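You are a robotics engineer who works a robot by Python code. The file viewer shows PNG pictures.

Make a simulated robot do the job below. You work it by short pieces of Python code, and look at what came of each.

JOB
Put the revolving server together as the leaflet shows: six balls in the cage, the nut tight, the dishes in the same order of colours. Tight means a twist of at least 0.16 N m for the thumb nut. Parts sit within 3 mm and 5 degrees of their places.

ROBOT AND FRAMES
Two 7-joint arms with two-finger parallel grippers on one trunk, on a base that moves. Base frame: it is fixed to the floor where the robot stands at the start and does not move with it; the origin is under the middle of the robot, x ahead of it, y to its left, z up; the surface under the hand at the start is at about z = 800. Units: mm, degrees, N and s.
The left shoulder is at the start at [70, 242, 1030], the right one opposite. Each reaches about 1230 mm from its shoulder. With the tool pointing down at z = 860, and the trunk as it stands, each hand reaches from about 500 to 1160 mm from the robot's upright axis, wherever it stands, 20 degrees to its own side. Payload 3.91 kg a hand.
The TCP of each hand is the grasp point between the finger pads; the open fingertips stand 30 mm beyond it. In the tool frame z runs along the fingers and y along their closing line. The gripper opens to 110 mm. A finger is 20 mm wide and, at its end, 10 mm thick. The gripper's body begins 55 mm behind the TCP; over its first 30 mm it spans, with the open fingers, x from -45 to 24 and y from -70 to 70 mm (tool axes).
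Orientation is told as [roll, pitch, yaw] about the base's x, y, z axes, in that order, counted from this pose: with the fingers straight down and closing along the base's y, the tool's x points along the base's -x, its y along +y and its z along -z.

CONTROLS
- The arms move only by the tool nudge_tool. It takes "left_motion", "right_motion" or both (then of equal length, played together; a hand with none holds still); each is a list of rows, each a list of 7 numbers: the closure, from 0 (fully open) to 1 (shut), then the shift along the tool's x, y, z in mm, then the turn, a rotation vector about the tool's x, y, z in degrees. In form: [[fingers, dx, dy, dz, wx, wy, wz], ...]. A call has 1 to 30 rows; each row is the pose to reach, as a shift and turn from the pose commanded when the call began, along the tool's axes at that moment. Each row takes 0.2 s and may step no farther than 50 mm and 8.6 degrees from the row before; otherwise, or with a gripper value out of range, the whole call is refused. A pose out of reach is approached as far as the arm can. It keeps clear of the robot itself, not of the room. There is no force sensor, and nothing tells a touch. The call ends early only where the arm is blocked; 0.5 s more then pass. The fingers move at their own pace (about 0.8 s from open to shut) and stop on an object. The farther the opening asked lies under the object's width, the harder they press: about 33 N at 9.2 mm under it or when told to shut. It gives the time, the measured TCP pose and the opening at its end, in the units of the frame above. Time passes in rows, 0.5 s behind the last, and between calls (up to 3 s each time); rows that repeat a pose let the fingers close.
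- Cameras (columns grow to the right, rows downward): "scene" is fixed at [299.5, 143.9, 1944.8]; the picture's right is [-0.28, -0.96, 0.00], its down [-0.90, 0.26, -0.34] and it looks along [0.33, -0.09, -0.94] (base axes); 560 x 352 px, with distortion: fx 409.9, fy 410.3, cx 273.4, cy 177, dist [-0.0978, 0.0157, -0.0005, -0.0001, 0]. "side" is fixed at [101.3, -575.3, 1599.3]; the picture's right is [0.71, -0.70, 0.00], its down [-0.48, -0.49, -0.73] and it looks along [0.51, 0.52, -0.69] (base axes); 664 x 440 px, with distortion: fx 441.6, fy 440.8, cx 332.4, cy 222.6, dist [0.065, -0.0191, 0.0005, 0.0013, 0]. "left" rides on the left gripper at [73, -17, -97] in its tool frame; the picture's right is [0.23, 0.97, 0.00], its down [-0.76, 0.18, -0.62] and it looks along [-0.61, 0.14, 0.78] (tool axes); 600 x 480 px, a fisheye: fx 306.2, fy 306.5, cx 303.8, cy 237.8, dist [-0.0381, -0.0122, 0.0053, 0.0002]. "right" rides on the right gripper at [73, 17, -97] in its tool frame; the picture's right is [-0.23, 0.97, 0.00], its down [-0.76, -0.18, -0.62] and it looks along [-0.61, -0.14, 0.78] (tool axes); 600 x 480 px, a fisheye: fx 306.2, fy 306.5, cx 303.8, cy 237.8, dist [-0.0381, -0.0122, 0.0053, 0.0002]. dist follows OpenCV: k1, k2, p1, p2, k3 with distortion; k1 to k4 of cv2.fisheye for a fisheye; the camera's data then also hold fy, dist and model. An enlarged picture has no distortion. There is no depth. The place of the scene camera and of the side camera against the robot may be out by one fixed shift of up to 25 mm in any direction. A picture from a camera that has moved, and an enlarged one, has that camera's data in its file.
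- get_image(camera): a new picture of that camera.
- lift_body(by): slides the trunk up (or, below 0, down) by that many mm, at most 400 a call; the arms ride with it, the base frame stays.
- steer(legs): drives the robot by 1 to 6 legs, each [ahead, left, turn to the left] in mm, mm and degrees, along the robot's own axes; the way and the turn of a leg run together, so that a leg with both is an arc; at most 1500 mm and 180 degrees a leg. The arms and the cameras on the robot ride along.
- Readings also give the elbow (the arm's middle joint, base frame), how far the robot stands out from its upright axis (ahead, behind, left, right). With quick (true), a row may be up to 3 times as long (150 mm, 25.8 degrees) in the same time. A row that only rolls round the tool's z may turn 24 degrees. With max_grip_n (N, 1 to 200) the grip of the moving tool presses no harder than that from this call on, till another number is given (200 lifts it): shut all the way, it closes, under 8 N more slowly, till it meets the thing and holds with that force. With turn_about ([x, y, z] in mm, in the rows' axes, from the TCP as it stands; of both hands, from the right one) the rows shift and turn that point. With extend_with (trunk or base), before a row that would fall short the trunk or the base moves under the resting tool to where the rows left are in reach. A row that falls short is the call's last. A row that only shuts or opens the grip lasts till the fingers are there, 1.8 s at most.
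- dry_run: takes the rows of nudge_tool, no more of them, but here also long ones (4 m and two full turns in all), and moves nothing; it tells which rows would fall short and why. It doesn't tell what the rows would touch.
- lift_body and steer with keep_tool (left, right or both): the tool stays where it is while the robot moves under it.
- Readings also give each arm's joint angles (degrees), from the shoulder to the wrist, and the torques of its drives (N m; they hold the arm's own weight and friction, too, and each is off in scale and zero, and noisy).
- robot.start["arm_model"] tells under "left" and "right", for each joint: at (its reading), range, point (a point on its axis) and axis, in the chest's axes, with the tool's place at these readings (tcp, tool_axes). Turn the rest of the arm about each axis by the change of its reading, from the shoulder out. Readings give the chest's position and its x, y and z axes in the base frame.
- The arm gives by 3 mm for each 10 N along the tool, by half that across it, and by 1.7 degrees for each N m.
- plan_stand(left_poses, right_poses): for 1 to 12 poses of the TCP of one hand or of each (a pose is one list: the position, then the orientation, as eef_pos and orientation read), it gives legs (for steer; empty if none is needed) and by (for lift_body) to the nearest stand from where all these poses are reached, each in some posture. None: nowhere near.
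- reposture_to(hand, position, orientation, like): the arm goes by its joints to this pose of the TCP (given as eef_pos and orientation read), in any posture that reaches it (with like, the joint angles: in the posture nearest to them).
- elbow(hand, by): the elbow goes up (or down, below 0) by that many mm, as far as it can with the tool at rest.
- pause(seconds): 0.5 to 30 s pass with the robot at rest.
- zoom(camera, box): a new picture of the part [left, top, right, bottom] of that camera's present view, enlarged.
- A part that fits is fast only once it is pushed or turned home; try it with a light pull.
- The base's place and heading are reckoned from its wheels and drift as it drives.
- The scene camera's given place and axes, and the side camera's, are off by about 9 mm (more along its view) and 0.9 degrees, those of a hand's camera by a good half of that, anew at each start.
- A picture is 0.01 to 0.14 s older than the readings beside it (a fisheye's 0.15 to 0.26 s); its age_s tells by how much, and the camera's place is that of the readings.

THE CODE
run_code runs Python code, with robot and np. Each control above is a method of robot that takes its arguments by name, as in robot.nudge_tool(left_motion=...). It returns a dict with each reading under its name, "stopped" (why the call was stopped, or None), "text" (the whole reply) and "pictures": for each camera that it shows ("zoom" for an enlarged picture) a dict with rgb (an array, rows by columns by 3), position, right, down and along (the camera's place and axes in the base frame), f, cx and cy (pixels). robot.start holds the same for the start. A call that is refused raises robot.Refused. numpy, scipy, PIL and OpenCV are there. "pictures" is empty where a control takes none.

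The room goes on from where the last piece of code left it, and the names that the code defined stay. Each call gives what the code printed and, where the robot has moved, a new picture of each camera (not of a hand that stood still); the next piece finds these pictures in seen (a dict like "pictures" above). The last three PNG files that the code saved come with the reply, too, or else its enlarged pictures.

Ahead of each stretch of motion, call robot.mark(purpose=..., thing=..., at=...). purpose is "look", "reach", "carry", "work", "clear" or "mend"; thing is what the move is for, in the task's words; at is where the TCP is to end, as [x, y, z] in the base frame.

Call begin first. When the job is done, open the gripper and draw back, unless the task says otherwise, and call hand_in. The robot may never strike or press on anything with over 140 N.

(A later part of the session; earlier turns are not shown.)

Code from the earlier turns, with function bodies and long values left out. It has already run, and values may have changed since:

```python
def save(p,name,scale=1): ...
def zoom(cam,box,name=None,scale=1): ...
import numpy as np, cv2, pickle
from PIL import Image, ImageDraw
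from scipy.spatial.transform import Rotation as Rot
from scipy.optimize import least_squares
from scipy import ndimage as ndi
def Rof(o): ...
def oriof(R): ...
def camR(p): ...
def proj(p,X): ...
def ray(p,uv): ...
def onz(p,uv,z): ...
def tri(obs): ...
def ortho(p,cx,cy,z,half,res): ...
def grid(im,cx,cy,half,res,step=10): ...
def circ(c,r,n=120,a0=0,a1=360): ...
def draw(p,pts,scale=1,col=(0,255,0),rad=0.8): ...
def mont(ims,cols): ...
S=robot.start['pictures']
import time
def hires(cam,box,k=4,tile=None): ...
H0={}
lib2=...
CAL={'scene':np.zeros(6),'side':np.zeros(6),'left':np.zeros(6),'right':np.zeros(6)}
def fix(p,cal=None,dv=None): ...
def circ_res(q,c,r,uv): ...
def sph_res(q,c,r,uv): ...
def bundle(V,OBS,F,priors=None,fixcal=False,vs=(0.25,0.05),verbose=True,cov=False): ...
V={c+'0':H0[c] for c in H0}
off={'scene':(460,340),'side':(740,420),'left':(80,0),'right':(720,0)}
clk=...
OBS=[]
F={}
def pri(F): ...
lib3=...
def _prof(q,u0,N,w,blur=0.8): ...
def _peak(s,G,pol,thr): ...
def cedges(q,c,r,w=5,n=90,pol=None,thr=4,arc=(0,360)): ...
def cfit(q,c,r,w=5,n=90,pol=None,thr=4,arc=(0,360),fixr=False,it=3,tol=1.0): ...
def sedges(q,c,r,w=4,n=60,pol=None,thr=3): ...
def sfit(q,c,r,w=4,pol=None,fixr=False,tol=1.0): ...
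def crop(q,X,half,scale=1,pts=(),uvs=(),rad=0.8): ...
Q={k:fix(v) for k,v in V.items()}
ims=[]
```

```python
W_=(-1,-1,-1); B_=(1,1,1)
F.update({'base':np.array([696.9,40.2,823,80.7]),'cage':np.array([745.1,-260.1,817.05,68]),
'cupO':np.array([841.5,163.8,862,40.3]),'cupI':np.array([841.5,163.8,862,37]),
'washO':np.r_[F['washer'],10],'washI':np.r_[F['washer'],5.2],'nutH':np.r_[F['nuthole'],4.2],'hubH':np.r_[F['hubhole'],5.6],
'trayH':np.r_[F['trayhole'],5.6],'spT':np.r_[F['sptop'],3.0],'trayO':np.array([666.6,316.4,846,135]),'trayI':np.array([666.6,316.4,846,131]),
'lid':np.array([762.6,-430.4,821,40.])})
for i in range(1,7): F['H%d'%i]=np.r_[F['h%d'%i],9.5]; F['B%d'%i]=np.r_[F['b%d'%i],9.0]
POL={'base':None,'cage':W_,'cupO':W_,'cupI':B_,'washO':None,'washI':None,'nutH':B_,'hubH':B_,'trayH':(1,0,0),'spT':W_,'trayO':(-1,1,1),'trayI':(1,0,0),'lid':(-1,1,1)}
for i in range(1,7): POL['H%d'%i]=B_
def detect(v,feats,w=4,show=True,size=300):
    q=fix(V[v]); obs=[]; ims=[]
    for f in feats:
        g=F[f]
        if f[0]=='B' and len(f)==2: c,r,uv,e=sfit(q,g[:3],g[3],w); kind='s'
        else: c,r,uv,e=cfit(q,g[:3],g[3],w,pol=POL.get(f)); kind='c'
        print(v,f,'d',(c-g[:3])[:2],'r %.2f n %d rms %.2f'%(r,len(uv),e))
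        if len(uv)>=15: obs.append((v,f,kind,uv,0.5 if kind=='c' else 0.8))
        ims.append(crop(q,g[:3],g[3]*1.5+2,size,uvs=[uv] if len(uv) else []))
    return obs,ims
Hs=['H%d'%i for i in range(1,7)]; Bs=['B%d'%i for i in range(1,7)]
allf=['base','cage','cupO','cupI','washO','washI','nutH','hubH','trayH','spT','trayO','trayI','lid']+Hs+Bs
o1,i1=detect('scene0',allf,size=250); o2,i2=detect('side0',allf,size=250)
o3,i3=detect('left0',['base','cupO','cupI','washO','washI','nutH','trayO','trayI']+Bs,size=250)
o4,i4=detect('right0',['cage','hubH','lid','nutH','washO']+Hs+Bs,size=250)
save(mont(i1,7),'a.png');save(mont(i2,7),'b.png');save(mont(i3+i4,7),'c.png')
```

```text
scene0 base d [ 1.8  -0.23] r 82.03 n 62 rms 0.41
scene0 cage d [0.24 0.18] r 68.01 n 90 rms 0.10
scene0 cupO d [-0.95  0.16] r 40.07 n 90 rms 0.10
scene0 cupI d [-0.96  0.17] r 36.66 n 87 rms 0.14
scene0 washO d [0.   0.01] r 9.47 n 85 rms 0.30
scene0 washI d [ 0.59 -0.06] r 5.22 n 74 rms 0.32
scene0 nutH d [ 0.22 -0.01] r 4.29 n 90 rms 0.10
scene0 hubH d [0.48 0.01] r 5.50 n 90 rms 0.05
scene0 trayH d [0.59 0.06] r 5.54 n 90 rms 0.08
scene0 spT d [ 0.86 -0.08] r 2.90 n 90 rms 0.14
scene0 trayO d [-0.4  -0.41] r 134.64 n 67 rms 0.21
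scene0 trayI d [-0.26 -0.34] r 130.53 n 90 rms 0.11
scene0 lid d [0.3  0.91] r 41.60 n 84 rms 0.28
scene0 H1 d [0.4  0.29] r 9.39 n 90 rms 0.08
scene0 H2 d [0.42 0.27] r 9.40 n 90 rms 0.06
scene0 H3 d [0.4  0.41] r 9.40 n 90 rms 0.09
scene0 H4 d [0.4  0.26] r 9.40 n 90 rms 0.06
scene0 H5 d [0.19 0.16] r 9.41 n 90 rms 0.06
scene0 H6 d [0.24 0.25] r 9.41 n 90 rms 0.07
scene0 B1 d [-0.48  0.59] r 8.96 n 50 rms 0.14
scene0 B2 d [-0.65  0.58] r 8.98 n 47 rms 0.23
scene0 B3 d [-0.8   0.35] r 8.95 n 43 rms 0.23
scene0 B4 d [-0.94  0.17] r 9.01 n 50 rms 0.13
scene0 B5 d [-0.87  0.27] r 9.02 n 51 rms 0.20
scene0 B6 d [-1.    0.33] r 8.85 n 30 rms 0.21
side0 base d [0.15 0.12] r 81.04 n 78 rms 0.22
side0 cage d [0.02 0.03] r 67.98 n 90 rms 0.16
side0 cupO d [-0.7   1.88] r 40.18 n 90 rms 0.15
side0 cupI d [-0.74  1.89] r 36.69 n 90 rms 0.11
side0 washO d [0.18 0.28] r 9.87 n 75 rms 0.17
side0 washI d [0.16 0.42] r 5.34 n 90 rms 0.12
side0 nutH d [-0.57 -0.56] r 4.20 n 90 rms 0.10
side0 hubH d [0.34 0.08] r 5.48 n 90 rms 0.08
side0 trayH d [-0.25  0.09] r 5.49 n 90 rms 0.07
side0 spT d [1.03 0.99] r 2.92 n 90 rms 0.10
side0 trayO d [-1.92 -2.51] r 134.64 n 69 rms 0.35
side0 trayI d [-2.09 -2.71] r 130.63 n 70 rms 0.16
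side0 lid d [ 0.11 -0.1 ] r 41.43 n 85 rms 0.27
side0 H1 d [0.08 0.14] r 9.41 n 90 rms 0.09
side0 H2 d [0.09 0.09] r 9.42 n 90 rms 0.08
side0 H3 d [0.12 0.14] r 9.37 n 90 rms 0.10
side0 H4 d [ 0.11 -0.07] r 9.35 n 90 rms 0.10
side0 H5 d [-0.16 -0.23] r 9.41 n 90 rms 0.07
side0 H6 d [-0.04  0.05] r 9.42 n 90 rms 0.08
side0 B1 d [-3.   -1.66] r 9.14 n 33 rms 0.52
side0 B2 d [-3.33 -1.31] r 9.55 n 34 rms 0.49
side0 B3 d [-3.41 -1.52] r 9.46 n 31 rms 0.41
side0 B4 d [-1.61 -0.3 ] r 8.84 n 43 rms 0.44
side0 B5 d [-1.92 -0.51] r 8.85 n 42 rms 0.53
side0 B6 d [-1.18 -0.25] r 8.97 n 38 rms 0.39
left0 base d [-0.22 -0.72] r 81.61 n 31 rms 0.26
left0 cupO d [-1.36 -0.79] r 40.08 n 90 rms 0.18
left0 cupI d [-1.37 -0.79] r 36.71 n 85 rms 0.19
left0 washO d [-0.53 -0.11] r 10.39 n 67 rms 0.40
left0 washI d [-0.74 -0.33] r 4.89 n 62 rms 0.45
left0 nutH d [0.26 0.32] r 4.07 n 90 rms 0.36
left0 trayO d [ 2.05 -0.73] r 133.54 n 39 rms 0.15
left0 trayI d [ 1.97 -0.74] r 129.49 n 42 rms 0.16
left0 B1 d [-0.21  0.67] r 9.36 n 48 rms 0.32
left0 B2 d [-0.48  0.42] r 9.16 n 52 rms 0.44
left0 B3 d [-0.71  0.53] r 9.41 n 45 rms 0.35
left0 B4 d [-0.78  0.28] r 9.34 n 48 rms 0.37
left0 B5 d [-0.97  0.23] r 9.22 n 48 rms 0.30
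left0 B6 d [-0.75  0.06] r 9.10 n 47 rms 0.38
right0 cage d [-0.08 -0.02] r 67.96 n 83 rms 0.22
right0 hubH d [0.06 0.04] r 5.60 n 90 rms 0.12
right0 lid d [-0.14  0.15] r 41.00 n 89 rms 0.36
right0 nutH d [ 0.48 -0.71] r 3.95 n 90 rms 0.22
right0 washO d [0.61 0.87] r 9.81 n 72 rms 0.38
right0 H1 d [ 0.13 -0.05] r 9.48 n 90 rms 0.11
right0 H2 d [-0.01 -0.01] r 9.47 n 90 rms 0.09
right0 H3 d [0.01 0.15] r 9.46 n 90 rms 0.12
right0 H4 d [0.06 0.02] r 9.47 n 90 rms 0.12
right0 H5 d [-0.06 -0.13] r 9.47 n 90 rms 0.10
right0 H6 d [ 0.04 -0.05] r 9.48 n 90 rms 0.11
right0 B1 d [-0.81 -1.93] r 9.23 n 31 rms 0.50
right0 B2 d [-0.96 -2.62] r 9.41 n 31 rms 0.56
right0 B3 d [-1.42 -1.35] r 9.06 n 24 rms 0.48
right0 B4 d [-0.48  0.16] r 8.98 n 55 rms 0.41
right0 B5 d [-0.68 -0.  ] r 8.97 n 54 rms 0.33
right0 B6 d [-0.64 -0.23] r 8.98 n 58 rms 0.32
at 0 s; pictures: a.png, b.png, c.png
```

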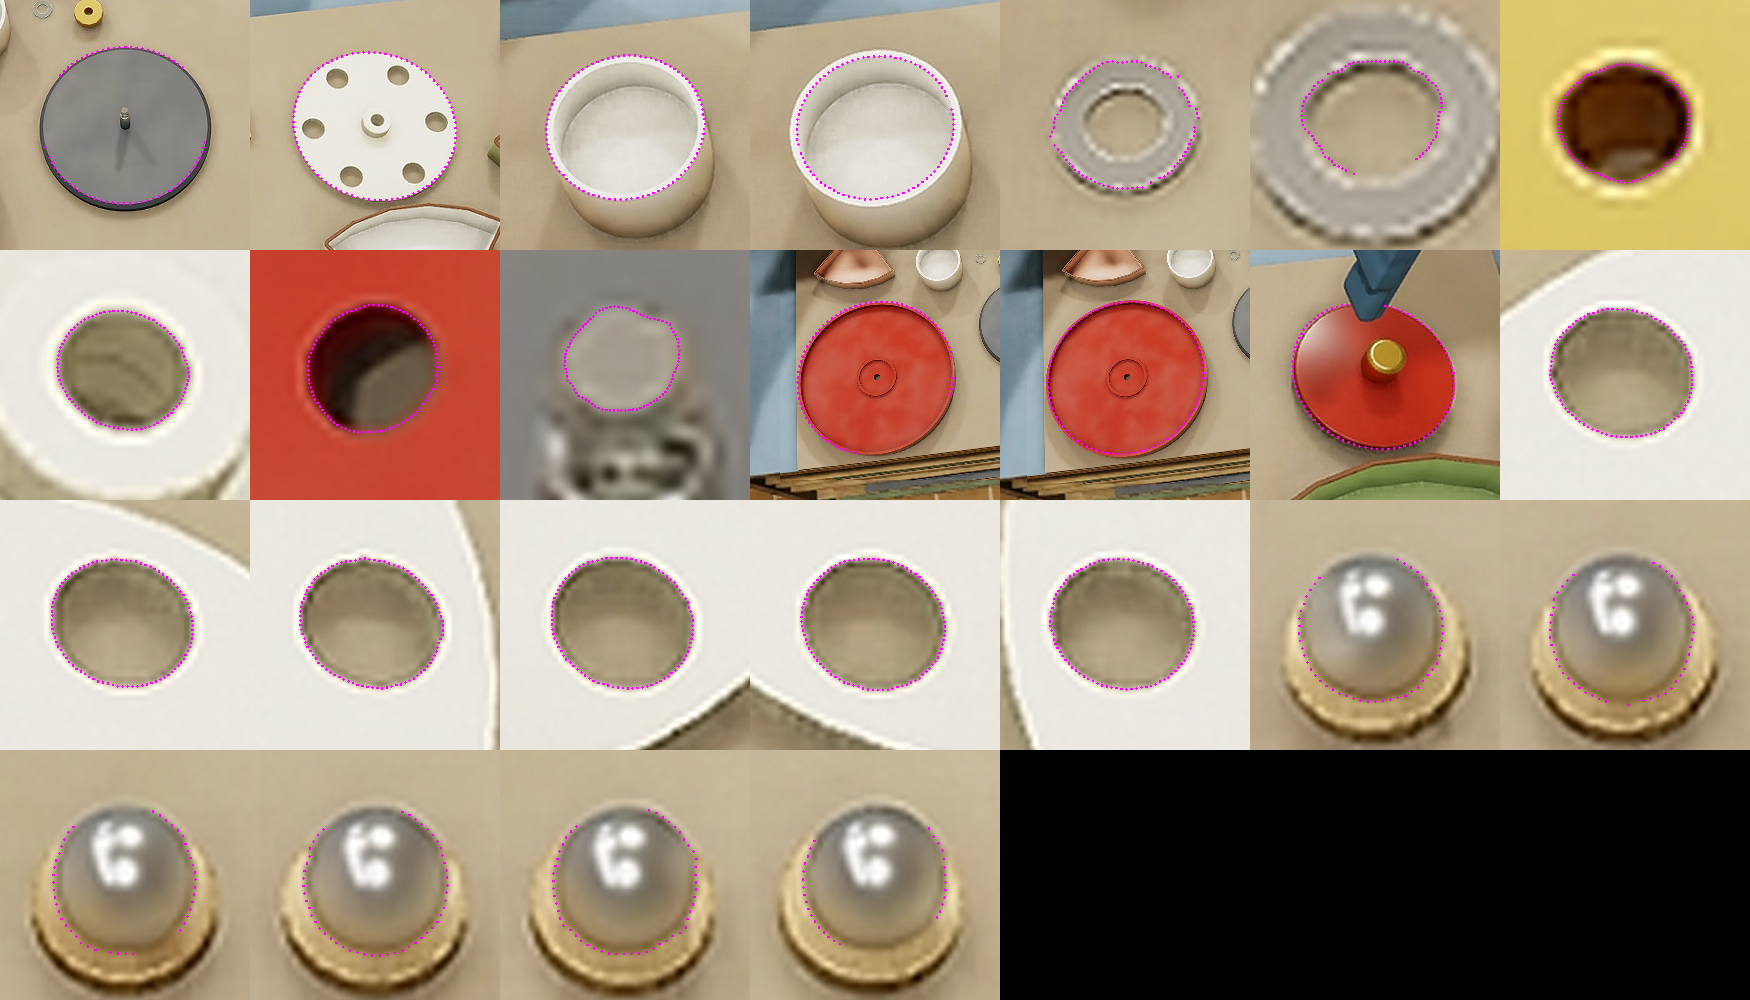

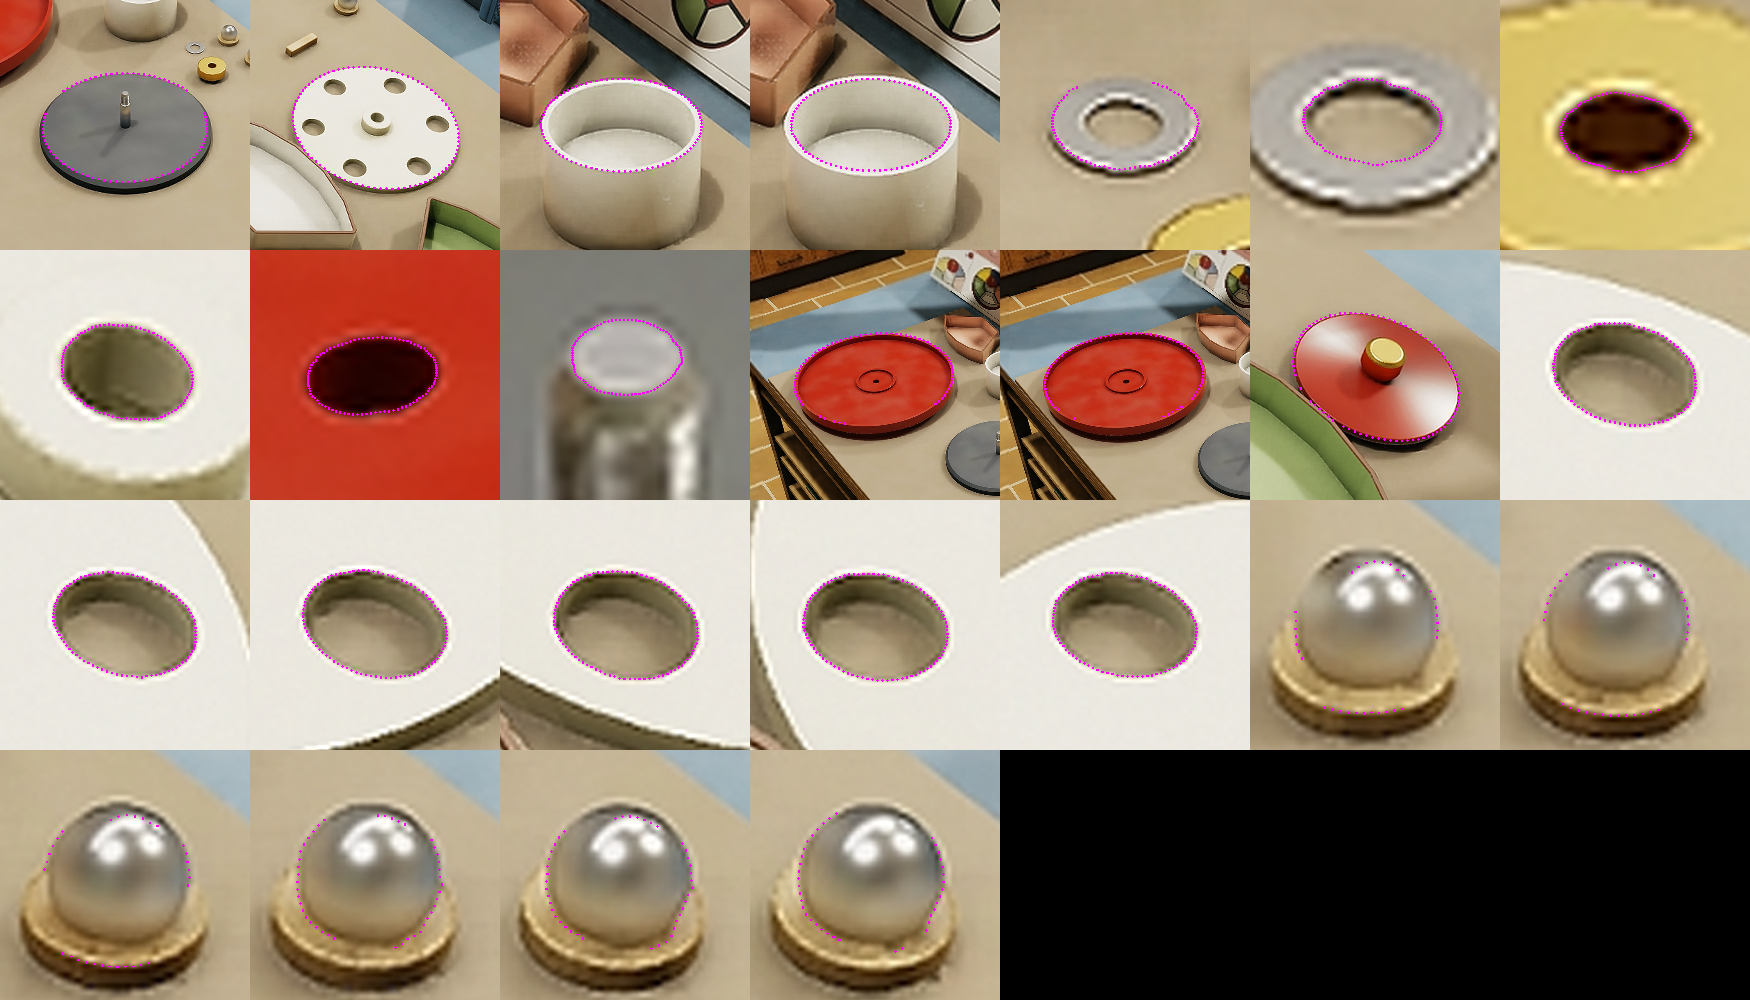

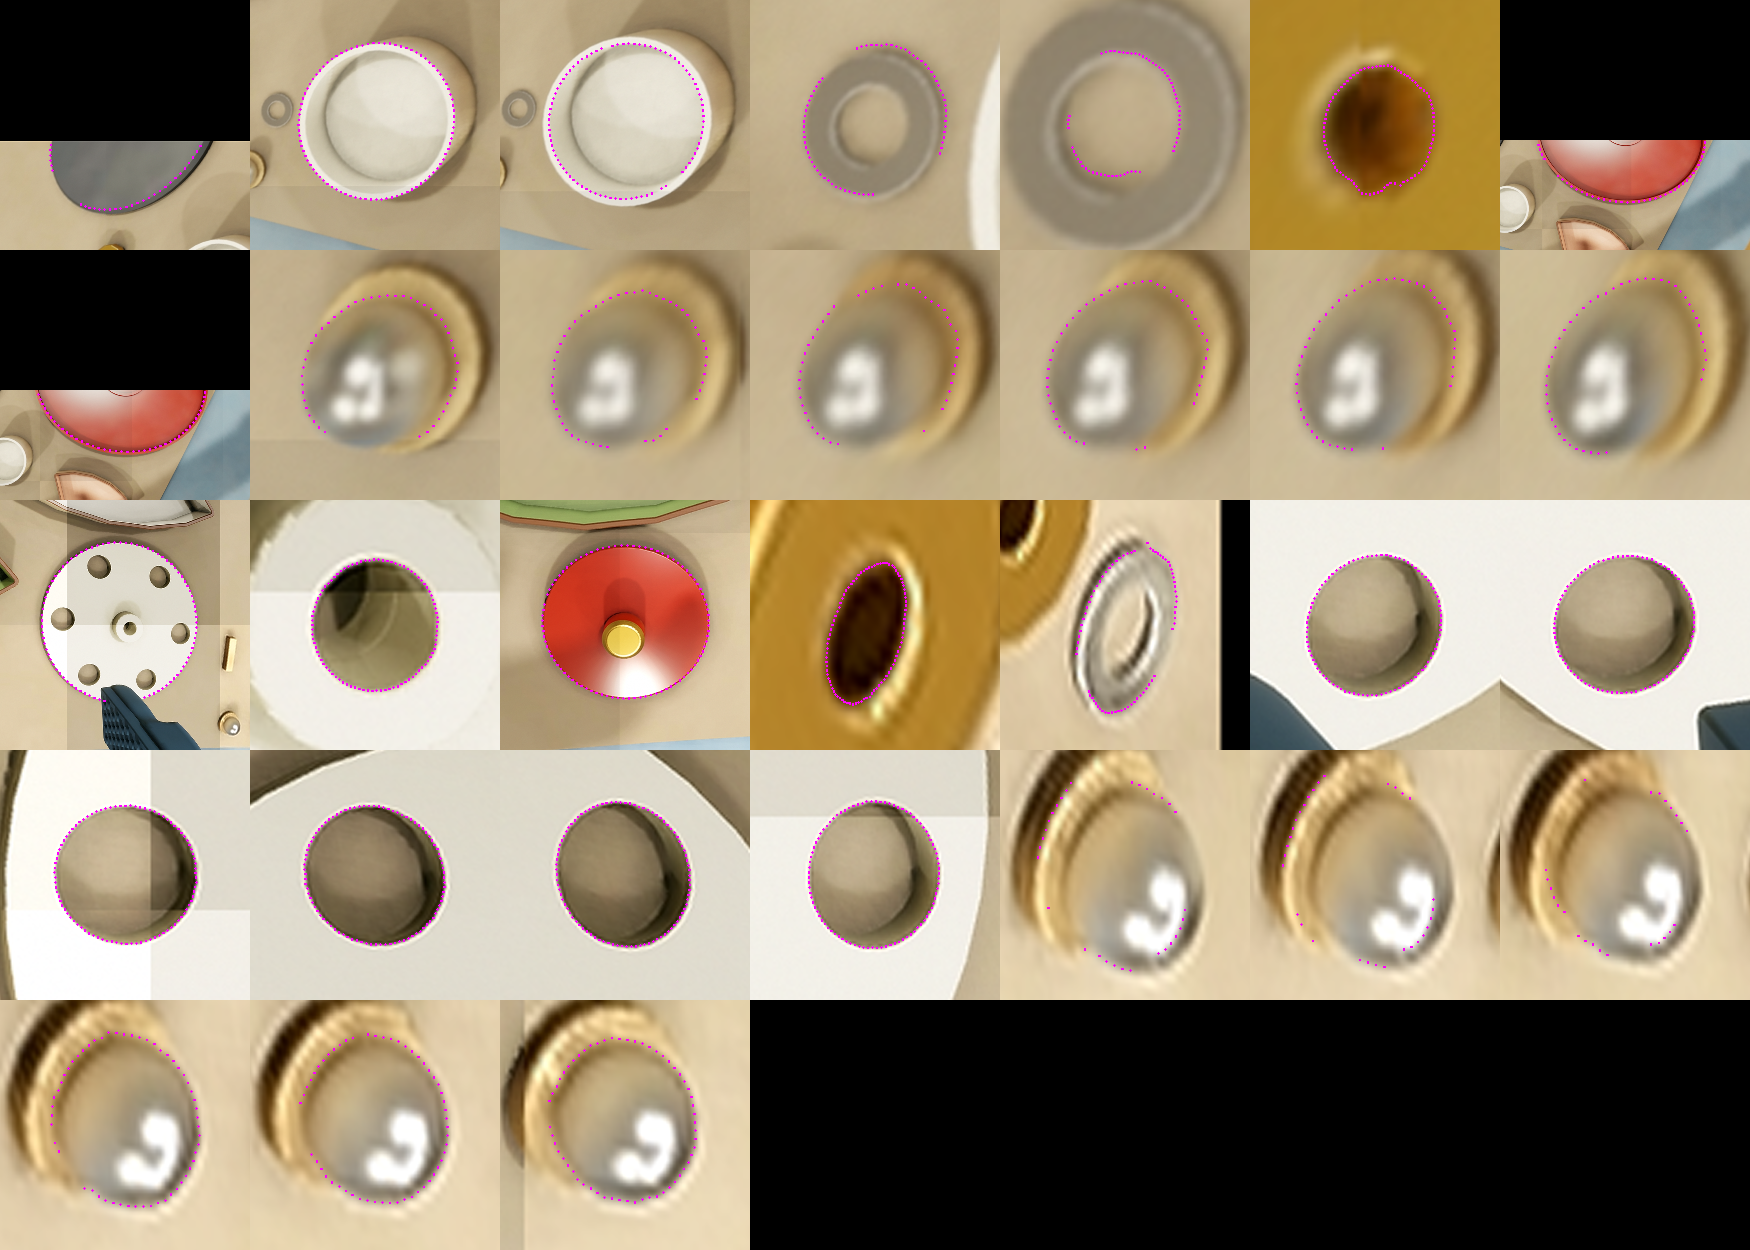

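```python
def detect(v,feats,w=4,size=250,quiet=False,arcs={}):
    q=fix(V[v]); obs=[]; ims=[]
    for f in feats:
        g=F[f]
        if f[0]=='B' and len(f)==2: c,r,uv,e=sfit(q,g[:3],9.0,w,pol=(1,0.3,-1.1),fixr=True); kind='s'
        else: c,r,uv,e=cfit(q,g[:3],g[3],w,pol=POL.get(f),arc=arcs.get(f,(0,360))); kind='c'
        if not quiet: print(v,f,'d',(c-g[:3])[:2],'r %.2f n %d rms %.2f'%(r,len(uv),e))
        if len(uv)>=15: obs.append((v,f,kind,uv,0.4 if kind=='c' and f not in('washO','washI','lid') else 1.0))
        ims.append(crop(q,g[:3],g[3]*1.5+2,size,uvs=[uv] if len(uv) else []))
    return obs,ims
POL['base']=W_
OBS=[o for o in OBS if o[1] in('knob','leaf','mFR','mFL','mNL','mNR')]
OBS=[(a,b,c,d,1.0 if b in('knob','leaf') else 2.0) for a,b,c,d,e in OBS]
def pri(F):
    zb=np.array([F['B%d'%i][2] for i in range(1,7)]); zh=np.array([F['H%d'%i][2] for i in range(1,7)]+[F['cage'][2]])
    P=np.array([F['B%d'%i][:2] for i in range(1,7)])
    return np.r_[(zb-zb.mean())/0.05,(zh-zh.mean())/0.03,[(F[b][3]-9)/0.05 for b in Bs],(F['cupO'][:3]-F['cupI'][:3])/0.05,(F['washO'][:3]-F['washI'][:3])/0.05,(F['trayO'][:3]-F['trayI'][:3])/0.05,
      (F['trayO'][:2]-F['trayH'][:2])/0.05,(F['base'][:2]-F['spT'][:2])/0.05,(F['cage'][:2]-F['hubH'][:2])/0.05,(P[2:]-2*P[1:-1]+P[:-2]).ravel()/0.3]
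for it in range(2):
    o1,i1=detect('scene0',allf,quiet=True); o2,i2=detect('side0',allf,quiet=True)
    o3,i3=detect('left0',['cupO','cupI','nutH','trayO','trayI']+Bs,quiet=True)
    o4,i4=detect('right0',['cage','hubH','lid','nutH']+Hs+Bs,quiet=True)
    r=bundle(V,OBS+o1+o2+o3+o4,F,pri,verbose=it==1)
OBS=OBS+o1+o2+o3+o4
save(mont(i1[:1]+i1[-6:]+i2[:1]+i2[-6:]+i3[-6:]+i4[-6:],7),'a.png')
```

```text
cost 25.9876851788968
scene [12.86  0.86  6.77  0.29 -0.19 -0.12] +- [3.49 3.81 4.62 0.14 0.13 0.19]
side [ 4.52 17.12 -8.53 -0.77  0.25  0.02] +- [4.01 3.13 4.63 0.1  0.16 0.15]
left [ 1.99 -1.78 -2.65  0.2   0.22  0.52] +- [2.69 2.55 3.09 0.19 0.16 0.17]
right [-0.14  2.67  3.03 -0.07 -0.34 -0.04] +- [2.57 2.56 3.11 0.16 0.15 0.16]
left0 [-0.02  0.01  0.    0.01  0.01 -0.  ]
right0 [ 0.02 -0.01  0.   -0.01 -0.   -0.  ]
B1 [884.76  71.66 817.64   8.99] +- [2.95 2.43 3.36 0.05]
B2 [877.98  26.92 817.64   8.99] +- [2.92 2.37 3.36 0.05]
B3 [871.23 -17.85 817.64   8.99] +- [2.89 2.33 3.36 0.05]
B4 [864.49 -62.64 817.64   8.99] +- [2.88 2.31 3.36 0.05]
B5 [ 857.75 -107.42  817.64    9.  ] +- [2.87 2.31 3.36 0.05]
B6 [ 851.   -152.18  817.64    9.  ] +- [2.88 2.33 3.36 0.05]
H1 [ 795.53 -245.89  813.66    9.5 ] +- [2.86 2.38 3.36 0.08]
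H2 [ 784.35 -296.96  813.66    9.51] +- [2.89 2.45 3.36 0.08]
H3 [ 734.58 -312.83  813.66    9.49] +- [2.86 2.47 3.36 0.07]
H4 [ 695.88 -277.67  813.66    9.49] +- [2.8  2.41 3.36 0.07]
H5 [ 707.03 -226.61  813.65    9.5 ] +- [2.76 2.34 3.36 0.08]
H6 [ 756.87 -210.72  813.66    9.51] +- [2.79 2.33 3.36 0.08]
base [697.55  39.95 819.86  81.35] +- [2.71 2.31 3.32 0.38]
cage [ 745.72 -261.77  813.66   68.32] +- [2.82 2.38 3.36 0.32]
cupI [841.05 164.23 860.19  36.87] +- [2.89 2.51 3.24 0.18]
cupO [841.05 164.23 860.19  40.27] +- [2.89 2.51 3.24 0.19]
hubH [ 745.71 -261.77  823.62    5.59] +- [2.81 2.38 3.33 0.07]
knob [ 763.56 -432.97  837.55] +- [3.07 2.76 3.49]
leaf [993.57 242.27 839.17] +- [3.42 2.83 3.52]
lid [ 763.86 -433.01  816.62   41.53] +- [3.06 2.76 3.48 0.26]
mFL [962.68 422.43 817.94] +- [ 8.28  5.62 15.08]
mFR [ 821.44 -526.81  812.28] +- [ 6.57  5.9  11.42]
mNL [551.68 488.13 804.69] +- [3.55 3.93 4.37]
mNR [ 408.22 -466.64  804.74] +- [3.4  3.08 4.2 ]
nutH [826.84  43.14 821.41   4.11] +- [2.83 2.34 3.34 0.07]
spT [697.55  39.95 861.67   2.92] +- [2.71 2.31 3.22 0.13]
trayH [667.46 317.8  830.11   5.55] +- [2.95 2.85 3.33 0.13]
trayI [667.46 317.8  840.1  131.58] +- [2.95 2.85 3.31 0.6 ]
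trayO [667.46 317.8  840.1  135.72] +- [2.95 2.85 3.31 0.62]
washI [848.69  87.39 809.06   5.31] +- [2.94 2.44 3.45 0.35]
washO [848.69  87.39 809.06   9.72] +- [2.94 2.44 3.45 0.35]
at 0 s; pictures: a.png
```

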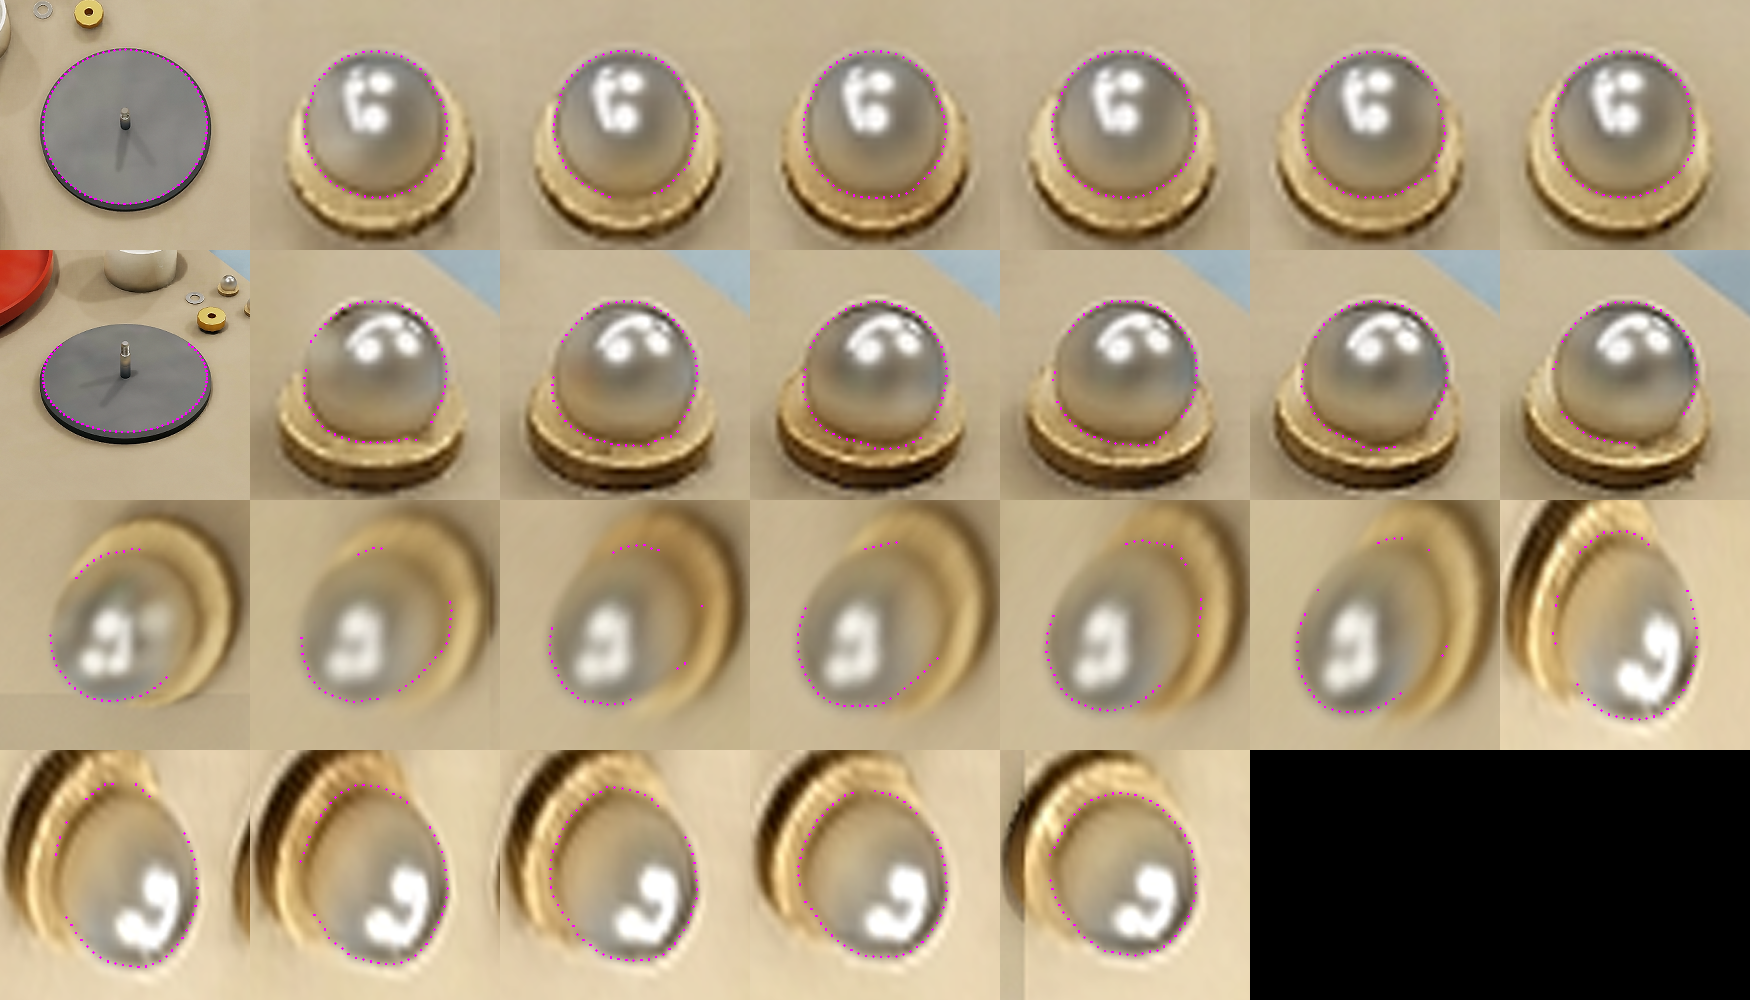

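```python
def pose(rd,h): return np.array(rd[h+'_eef_pos'],float),Rof(rd[h+'_orientation'])
MOUNT={}
ims=[];ZF={}
for h in('left','right'):
    P,R=pose(robot.start,h); p=S[h]
    print(h,(p['position']-P)@R, R.T@camR(p))
    for s in(-1,1):
        X=P+R@np.array([0,s*57,22]); u=proj(fix(V[h+'0']),X)/4
        z=zoom(h,[u[0]-45,u[1]-45,u[0]+45,u[1]+45]); z['cam']=h; ZF[h,s]=z
        pts=[P+R@np.array([x,s*y,zz]) for x in(-10,10) for y in(55,65) for zz in(30,20,10,0)]
        ims.append(draw(fix(z),pts,1.3,rad=2))
save(mont(ims,2),'a.png')
```

```text
left [ 73.4  -15.33 -97.43] [[ 0.23 -0.76 -0.61]
 [ 0.97  0.18  0.14]
 [ 0.   -0.62  0.78]]
right [ 72.27  16.7  -97.17] [[-0.23 -0.76 -0.61]
 [ 0.97 -0.18 -0.14]
 [ 0.   -0.62  0.78]]
at 0 s; pictures: a.png
```

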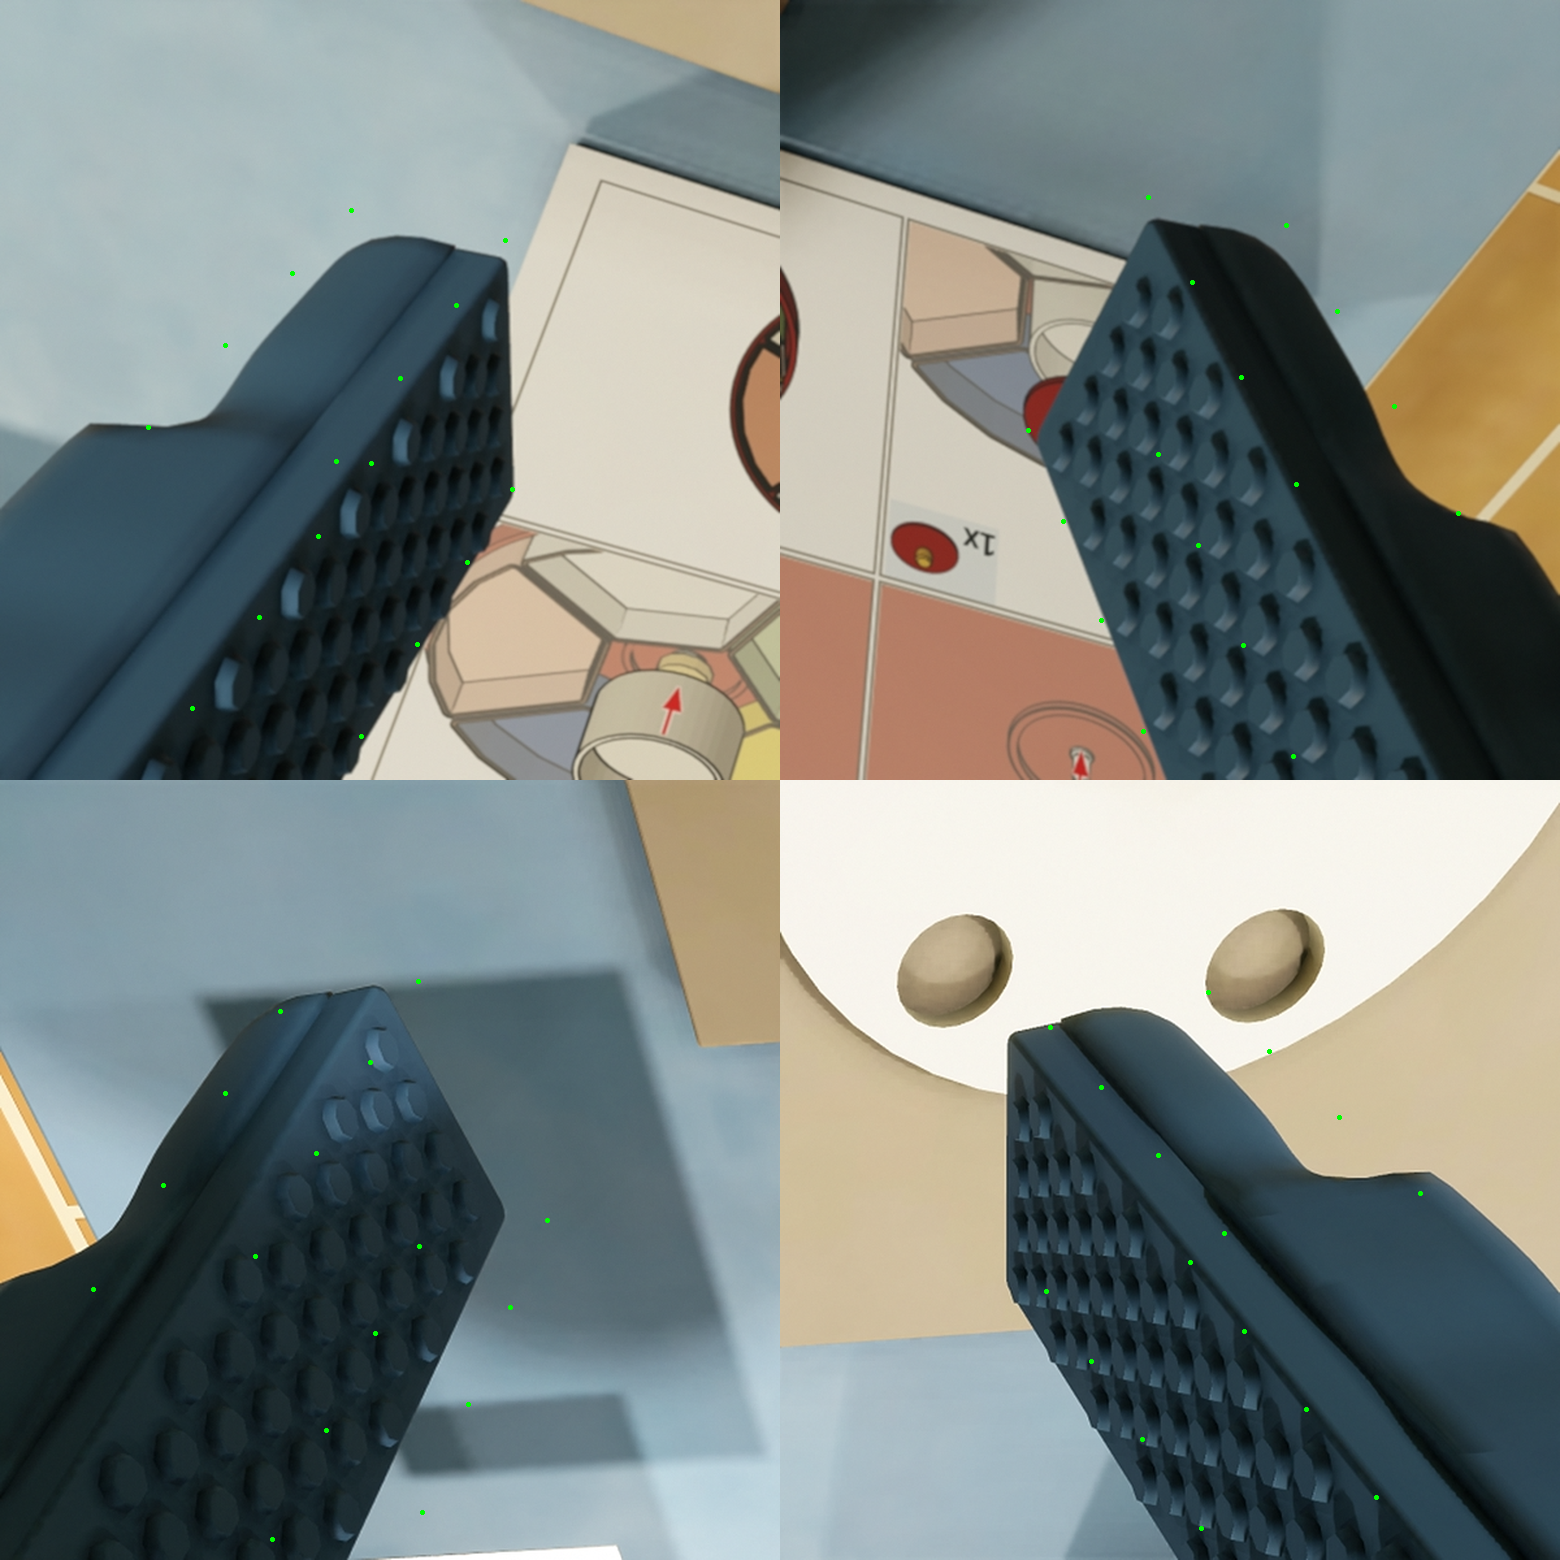

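```python
lib4=r'''
def bundle(V,OBS,F,priors=None,fixcal=False,vs=(0.4,0.1),verbose=True,show=None):
    cams=list(CAL); used=sorted({o[0] for o in OBS}); fe=sorted({o[1] for o in OBS})
    hv=[v for v in used if V[v]['cam'] in('left','right')]
    idx={}; x0=[]
    def add(k,v): idx[k]=slice(len(x0),len(x0)+len(v)); x0.extend(v)
    if not fixcal:
        for c in cams: add(('c',c),CAL[c])
        add('sh',np.zeros(3))
    for v in hv: add(('v',v),V[v].get('dv',np.zeros(6)))
    for f in fe: add(('f',f),F[f])
    x0=np.array(x0,float); n=len(x0)
    def one(o,x,cache):
        v,f,kind,d,s=o; g=x[idx[('f',f)]]
        if kind=='t':
            # own fingertip corner: d=(sx,sy,width,uv); g=(half width, pad offset, z)
            c=V[v]['cam']; cal=CAL[c] if fixcal else x[idx[('c',c)]]
            Rm,tm=MOUNT[c]; X=np.array([d[0]*g[0],d[1]*(d[2]/2+g[1]),g[2]])
            cc=(X-(tm+Rm@cal[:3]))@(Rm@Rot.from_rotvec(np.radians(cal[3:])).as_matrix())
            return (cc[:2]/cc[2]-d[3])*cc[2]/s
        if v not in cache:
            c=V[v]['cam']; cache[v]=fix(V[v],CAL if fixcal else {c:x[idx[('c',c)]]},x[idx[('v',v)]] if v in hv else None)
        q=cache[v]
        if kind=='p': return (proj(q,g[:3])-d)/s
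        if kind=='c': return circ_res(q,g[:3],g[3],d)/s*np.sqrt(3/len(d))
        if kind=='s': return sph_res(q,g[:3],g[3],d)/s*np.sqrt(3/len(d))
    fi=[i for f in fe for i in range(idx[('f',f)].start,idx[('f',f)].stop)]
    def prior(x):
        out=[]
        if not fixcal:
            sh=x[idx['sh']]; out.append(sh/14)
            for c in ('scene','side'):
                k=x[idx[('c',c)]]; out.append((k[:3]-camR(S[c]).T@sh)/np.array([5,5,9])); out.append(k[3:]/0.55)
            for c in ('left','right'):
                k=x[idx[('c',c)]]; out.append(k[:3]/np.array([3,3,4])); out.append(k[3:]/0.35)
        for v in hv: out.append(x[idx[('v',v)]]/np.array([vs[0]]*3+[vs[1]]*3))
        out.append((x-x0)[fi]/100)
        if priors: out.append(np.asarray(priors({**F,**{f:x[idx[('f',f)]] for f in fe}}),float))
        return np.concatenate(out)
    dep=[]
    for o in OBS:
        k=[('f',o[1])]+([] if fixcal else [('c',V[o[0]]['cam'])])+([('v',o[0])] if o[0] in hv and o[2]!='t' else [])
        dep.append({i for kk in k for i in range(idx[kk].start,idx[kk].stop)})
    x=x0.copy()
    for it in range(8):
        cache={}; rs=[one(o,x,cache) for o in OBS]; rp=prior(x)
        wt=[1/np.sqrt(1+(np.sum(r*r)/9 if it>1 else 0)) for r in rs]
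        st=np.r_[0,np.cumsum([len(r) for r in rs])]; J=np.zeros((st[-1]+len(rp),n))
        for i in range(n):
            y=x.copy(); y[i]+=1e-3; cache={}
            for j,o in enumerate(OBS):
                if i in dep[j]: J[st[j]:st[j+1],i]=(one(o,y,cache)-rs[j])*1e3*wt[j]
            J[st[-1]:,i]=(prior(y)-rp)*1e3
        r=np.r_[np.concatenate([a*b for a,b in zip(rs,wt)]),rp]; Hh=J.T@J; dx=-np.linalg.solve(Hh,J.T@r); x=x+dx
        if it>2 and np.abs(dx).max()<0.01: break
    if not fixcal:
        for c in cams: CAL[c]=x[idx[('c',c)]].copy()
    for v in hv: V[v]['dv']=x[idx[('v',v)]].copy()
    for f in fe: F[f]=x[idx[('f',f)]].copy()
    C=np.sqrt(np.diag(np.linalg.inv(Hh)))
    if verbose:
        print('cost',0.5*r@r,'prior',0.5*rp@rp)
        if not fixcal:
            for c in cams: print(c,CAL[c],'+-',C[idx[('c',c)]])
        for v in hv: print(v,V[v]['dv'])
        for f in fe:
            if show is None or f in show: print(f,F[f],'+-',C[idx[('f',f)]])
        for o,rr in zip(OBS,rs):
            if np.linalg.norm(rr)>3: print('  big',o[0],o[1],np.linalg.norm(rr).round(1))
def tipobs(v,z,sx,sy,w,uv,s=0.25):
    c=ray(z,np.array(uv,float))@camR(z); return (v,'tip','t',(sx,sy,w,c[:2]/c[2]),s)
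# ---------- motion
def Ryaw(y): return Rof([0,0,y])
def gw(w): return float(np.clip(1-w/110,0,1))
def mkrows(h,poses):
    P0,Rc=CMD[h][:2]
    return [[float(g)]+[float(a) for a in np.r_[(P-P0)@Rc,np.degrees(Rot.from_matrix(Rc.T@R).as_rotvec())]] for P,R,g in poses]
def plan(h,wps,v=40,w=7.5,blend=25,n=None,ease=True):
    """wps: (pos, yaw or None, width or None). Level tool. gives poses, one for each row"""
    P0,Rc,g0=CMD[h][:3]; y0=YAW[h]; K=[np.r_[P0,y0,g0]]
    for p in wps:
        K.append(np.r_[np.array(p[0],float),K[-1][3] if p[1] is None else p[1],K[-1][4] if p[2] is None else gw(p[2])])
    K=np.array(K); cost=lambda D:np.maximum(np.linalg.norm(D[...,:3],axis=-1),np.abs(D[...,3])*v/w)
    pts=[K[0]]
    for i in range(1,len(K)-1):
        la,lb=cost(K[i]-K[i-1]),cost(K[i+1]-K[i]); b=blend[i-1] if np.ndim(blend) else blend
        a=K[i]+(K[i-1]-K[i])*min(b/max(la,1e-6),0.5); c=K[i]+(K[i+1]-K[i])*min(b/max(lb,1e-6),0.5)
        for t in np.linspace(0,1,9): pts.append((1-t)**2*a+2*t*(1-t)*K[i]+t*t*c)
    pts.append(K[-1]); pts=np.array(pts); s=np.r_[0,np.cumsum(cost(np.diff(pts,axis=0))+1e-6)]
    if n is None: n=int(np.ceil(s[-1]/v))+(2 if ease else 0)
    n=max(n,1); sp=np.ones(n)
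    if ease and n>=3: sp[0]=0.45; sp[-1]=0.25; sp[-2]=0.6
    if ease and n>=5: sp[1]=0.85
    t=np.cumsum(sp)/sp.sum()*s[-1]
    Z=np.stack([np.interp(t,s,pts[:,k]) for k in range(5)],1)
    return Z
def topose(h,Z): return [(z[:3],Ryaw(z[3]),z[4]) for z in Z]
def brief(rd,hs=('left','right')):
    for h in hs:
        print(h,'t',rd['time_s'],'pos',np.array(rd[h+'_eef_pos']),'ori',rd[h+'_orientation'],'w',rd[h+'_grip_width'],'err',np.array(rd[h+'_eef_pos'])-CMD[h][0])
        print('    q',rd[h+'_joint angles'],'tq',rd[h+'_joint torques'])
    if rd['stopped']: print('STOPPED',rd['stopped'],rd['text'][:600])
def run(Zs,dry=False,quiet=False,**kw):
    global RD
    a={h+'_motion':mkrows(h,topose(h,Z)) for h,Z in Zs.items()}
    if dry: r=robot.dry_run(**a); print(r['text'][:700]); return r
    r=robot.nudge_tool(**a,**kw); RD=r
    for h,Z in Zs.items(): CMD[h]=[Z[-1][:3].copy(),Ryaw(Z[-1][3]),Z[-1][4]]; YAW[h]=Z[-1][3]
    LOG.append({k:v for k,v in r.items() if k!='pictures'})
    if not quiet or r['stopped']: brief(r,list(Zs))
    return r
def go(h,wps,dry=False,quiet=False,grip_n=None,**kw):
    Z=plan(h,wps,**kw); ex={} if grip_n is None else {'max_grip_n':grip_n}
    return run({h:Z},dry,quiet,**ex)
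def go2(L,R,dry=False,grip_n=None,**kw):
    n=kw.pop('n',None) or max(len(plan('left',L,**kw)),len(plan('right',R,**kw))); ex={} if grip_n is None else {'max_grip_n':grip_n}
    return run({'left':plan('left',L,n=n,**kw),'right':plan('right',R,n=n,**kw)},dry,**ex)
def grip(h,w,grip_n=None,quiet=False):
    hs=[h] if isinstance(h,str) else h; ex={} if grip_n is None else {'max_grip_n':grip_n}
    return run({k:np.array([np.r_[CMD[k][0],YAW[k],gw(w)]]) for k in hs},False,quiet,**ex)
'''
open('lib4.py','w').write(lib4); exec(lib4)
LOG=[]; RD=robot.start
CMD={h:[np.array(robot.start[h+'_eef_pos'],float),Ryaw(0),0.0] for h in('left','right')}; YAW={'left':0.,'right':0.}
for h in('left','right'):
    P,R=pose(robot.start,h); MOUNT[h]=(R.T@camR(S[h]),(S[h]['position']-P)@R)
F['tip']=np.array([10,0.5,30.])
u=lambda a,b:((a+0.5)/1.3-0.5,(b+0.5)/1.3-0.5)
TIP=[tipobs('left0',ZF['left',-1],1,-1,110,u(507,259)),tipobs('left0',ZF['left',-1],-1,-1,110,u(514,492)),
tipobs('left0',ZF['left',1],1,1,110,u(375,217)),tipobs('left0',ZF['left',1],-1,1,110,u(256,444)),
tipobs('right0',ZF['right',-1],1,-1,110,u(382,204)),tipobs('right0',ZF['right',-1],-1,-1,110,u(506,435)),
tipobs('right0',ZF['right',1],1,1,110,u(229,254)),tipobs('right0',ZF['right',1],-1,1,110,u(228,515))]
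pri0=pri
def pri(F): return np.r_[pri0(F),(F['tip']-[10,0.5,30])/[1,0.7,0.4]]
t=time.time()
bundle(V,OBS+TIP,F,pri,show=['tip','cage','base','spT','hubH','washO','B1','B6','trayH','trayO']); print(time.time()-t)
r=robot.get_image(camera='right'); print(r['text']); print(r['pictures']['right']['position'])
go('right',[((745.7,-261.8,900),0,50)],dry=True)
```

```text
cost 28.215018224806943 prior 6.004344250195793
scene [12.37  0.44 10.39  0.28 -0.19 -0.2 ] +- [2.39 2.97 1.66 0.14 0.11 0.08]
side [ 4.93 15.4  -4.15 -0.77  0.19 -0.05] +- [2.1  2.02 1.69 0.09 0.1  0.08]
left [ 1.74 -2.52 -3.06  0.25  0.22  0.39] +- [0.41 0.56 1.58 0.18 0.13 0.09]
right [ 2.46  2.69  2.05 -0.09 -0.28 -0.16] +- [0.37 0.57 1.53 0.17 0.12 0.09]
left0 [-0.1   0.06  0.04  0.05  0.03 -0.02]
right0 [ 0.1  -0.05 -0.04 -0.01 -0.01 -0.06]
B1 [883.12  72.2  819.86   8.99] +- [1.25 0.59 1.79 0.05]
B6 [ 849.9  -150.58  819.86    8.99] +- [1.18 0.54 1.79 0.05]
base [696.98  40.37 821.98  80.95] +- [1.04 0.56 1.74 0.18]
cage [ 745.28 -259.8   815.99   67.98] +- [1.02 0.52 1.74 0.14]
hubH [ 745.27 -259.8   825.91    5.56] +- [1.02 0.52 1.73 0.06]
spT [696.98  40.37 863.58   2.91] +- [1.04 0.56 1.7  0.13]
tip [ 9.73  0.34 30.  ] +- [0.14 0.57 0.4 ]
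trayH [666.64 316.79 832.09   5.52] +- [1.16 0.76 1.78 0.13]
trayO [666.64 316.79 842.01 135.04] +- [1.16 0.76 1.77 0.23]
washO [847.24  87.77 811.29   9.68] +- [1.32 0.66 1.91 0.35]
4.839331150054932
taken
[ 642.2 -382.5 1144.9]
every row is in reach
at 0 s; pictures: scene, side
```

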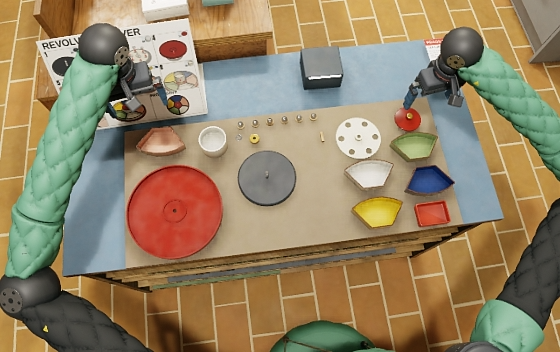

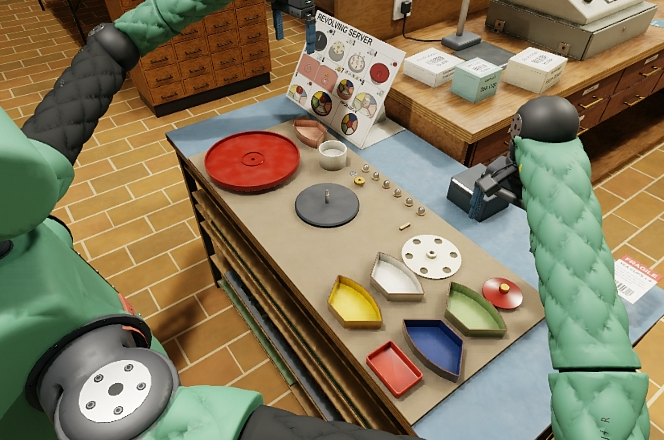

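```python
robot.mark(purpose='reach',thing='cage',at=[745.3,-259.8,847.5])
r=go('right',[((745.3,-259.8,940),0,50),((745.3,-259.8,880),0,44)],blend=50)
def mountchk(rd,h):
    P,R=pose(rd,h); p=rd['pictures'][h]
    print('mount',(p['position']-P)@R, np.degrees(Rot.from_matrix(MOUNT[h][0].T@R.T@camR(p)).as_rotvec()))
mountchk(r,'right'); print(r['text'])
```

```text
right t 2.8 pos [ 744.5 -260.2  882.5] ori [-0.1, -0.2, 0.0] w 43.9 err [-0.8 -0.4  2.5]
    q [87.7, 52.7, -81.2, 109.0, -89.8, 96.7, -123.8] tq [44.44, 0.34, 14.75, -1.16, 0.32, 0.08, -0.25]
Traceback (most recent call last):
  File "code15", line 7, in <module>
    mountchk(r,'right'); print(r['text'])
    ~~~~~~~~^^^^^^^^^^^
  File "code15", line 5, in mountchk
    P,R=pose(rd,h); p=rd['pictures'][h]
                      ~~~~~~~~~~~~~~^^^
KeyError: 'right'
at 3 s; pictures: scene, right, side
```

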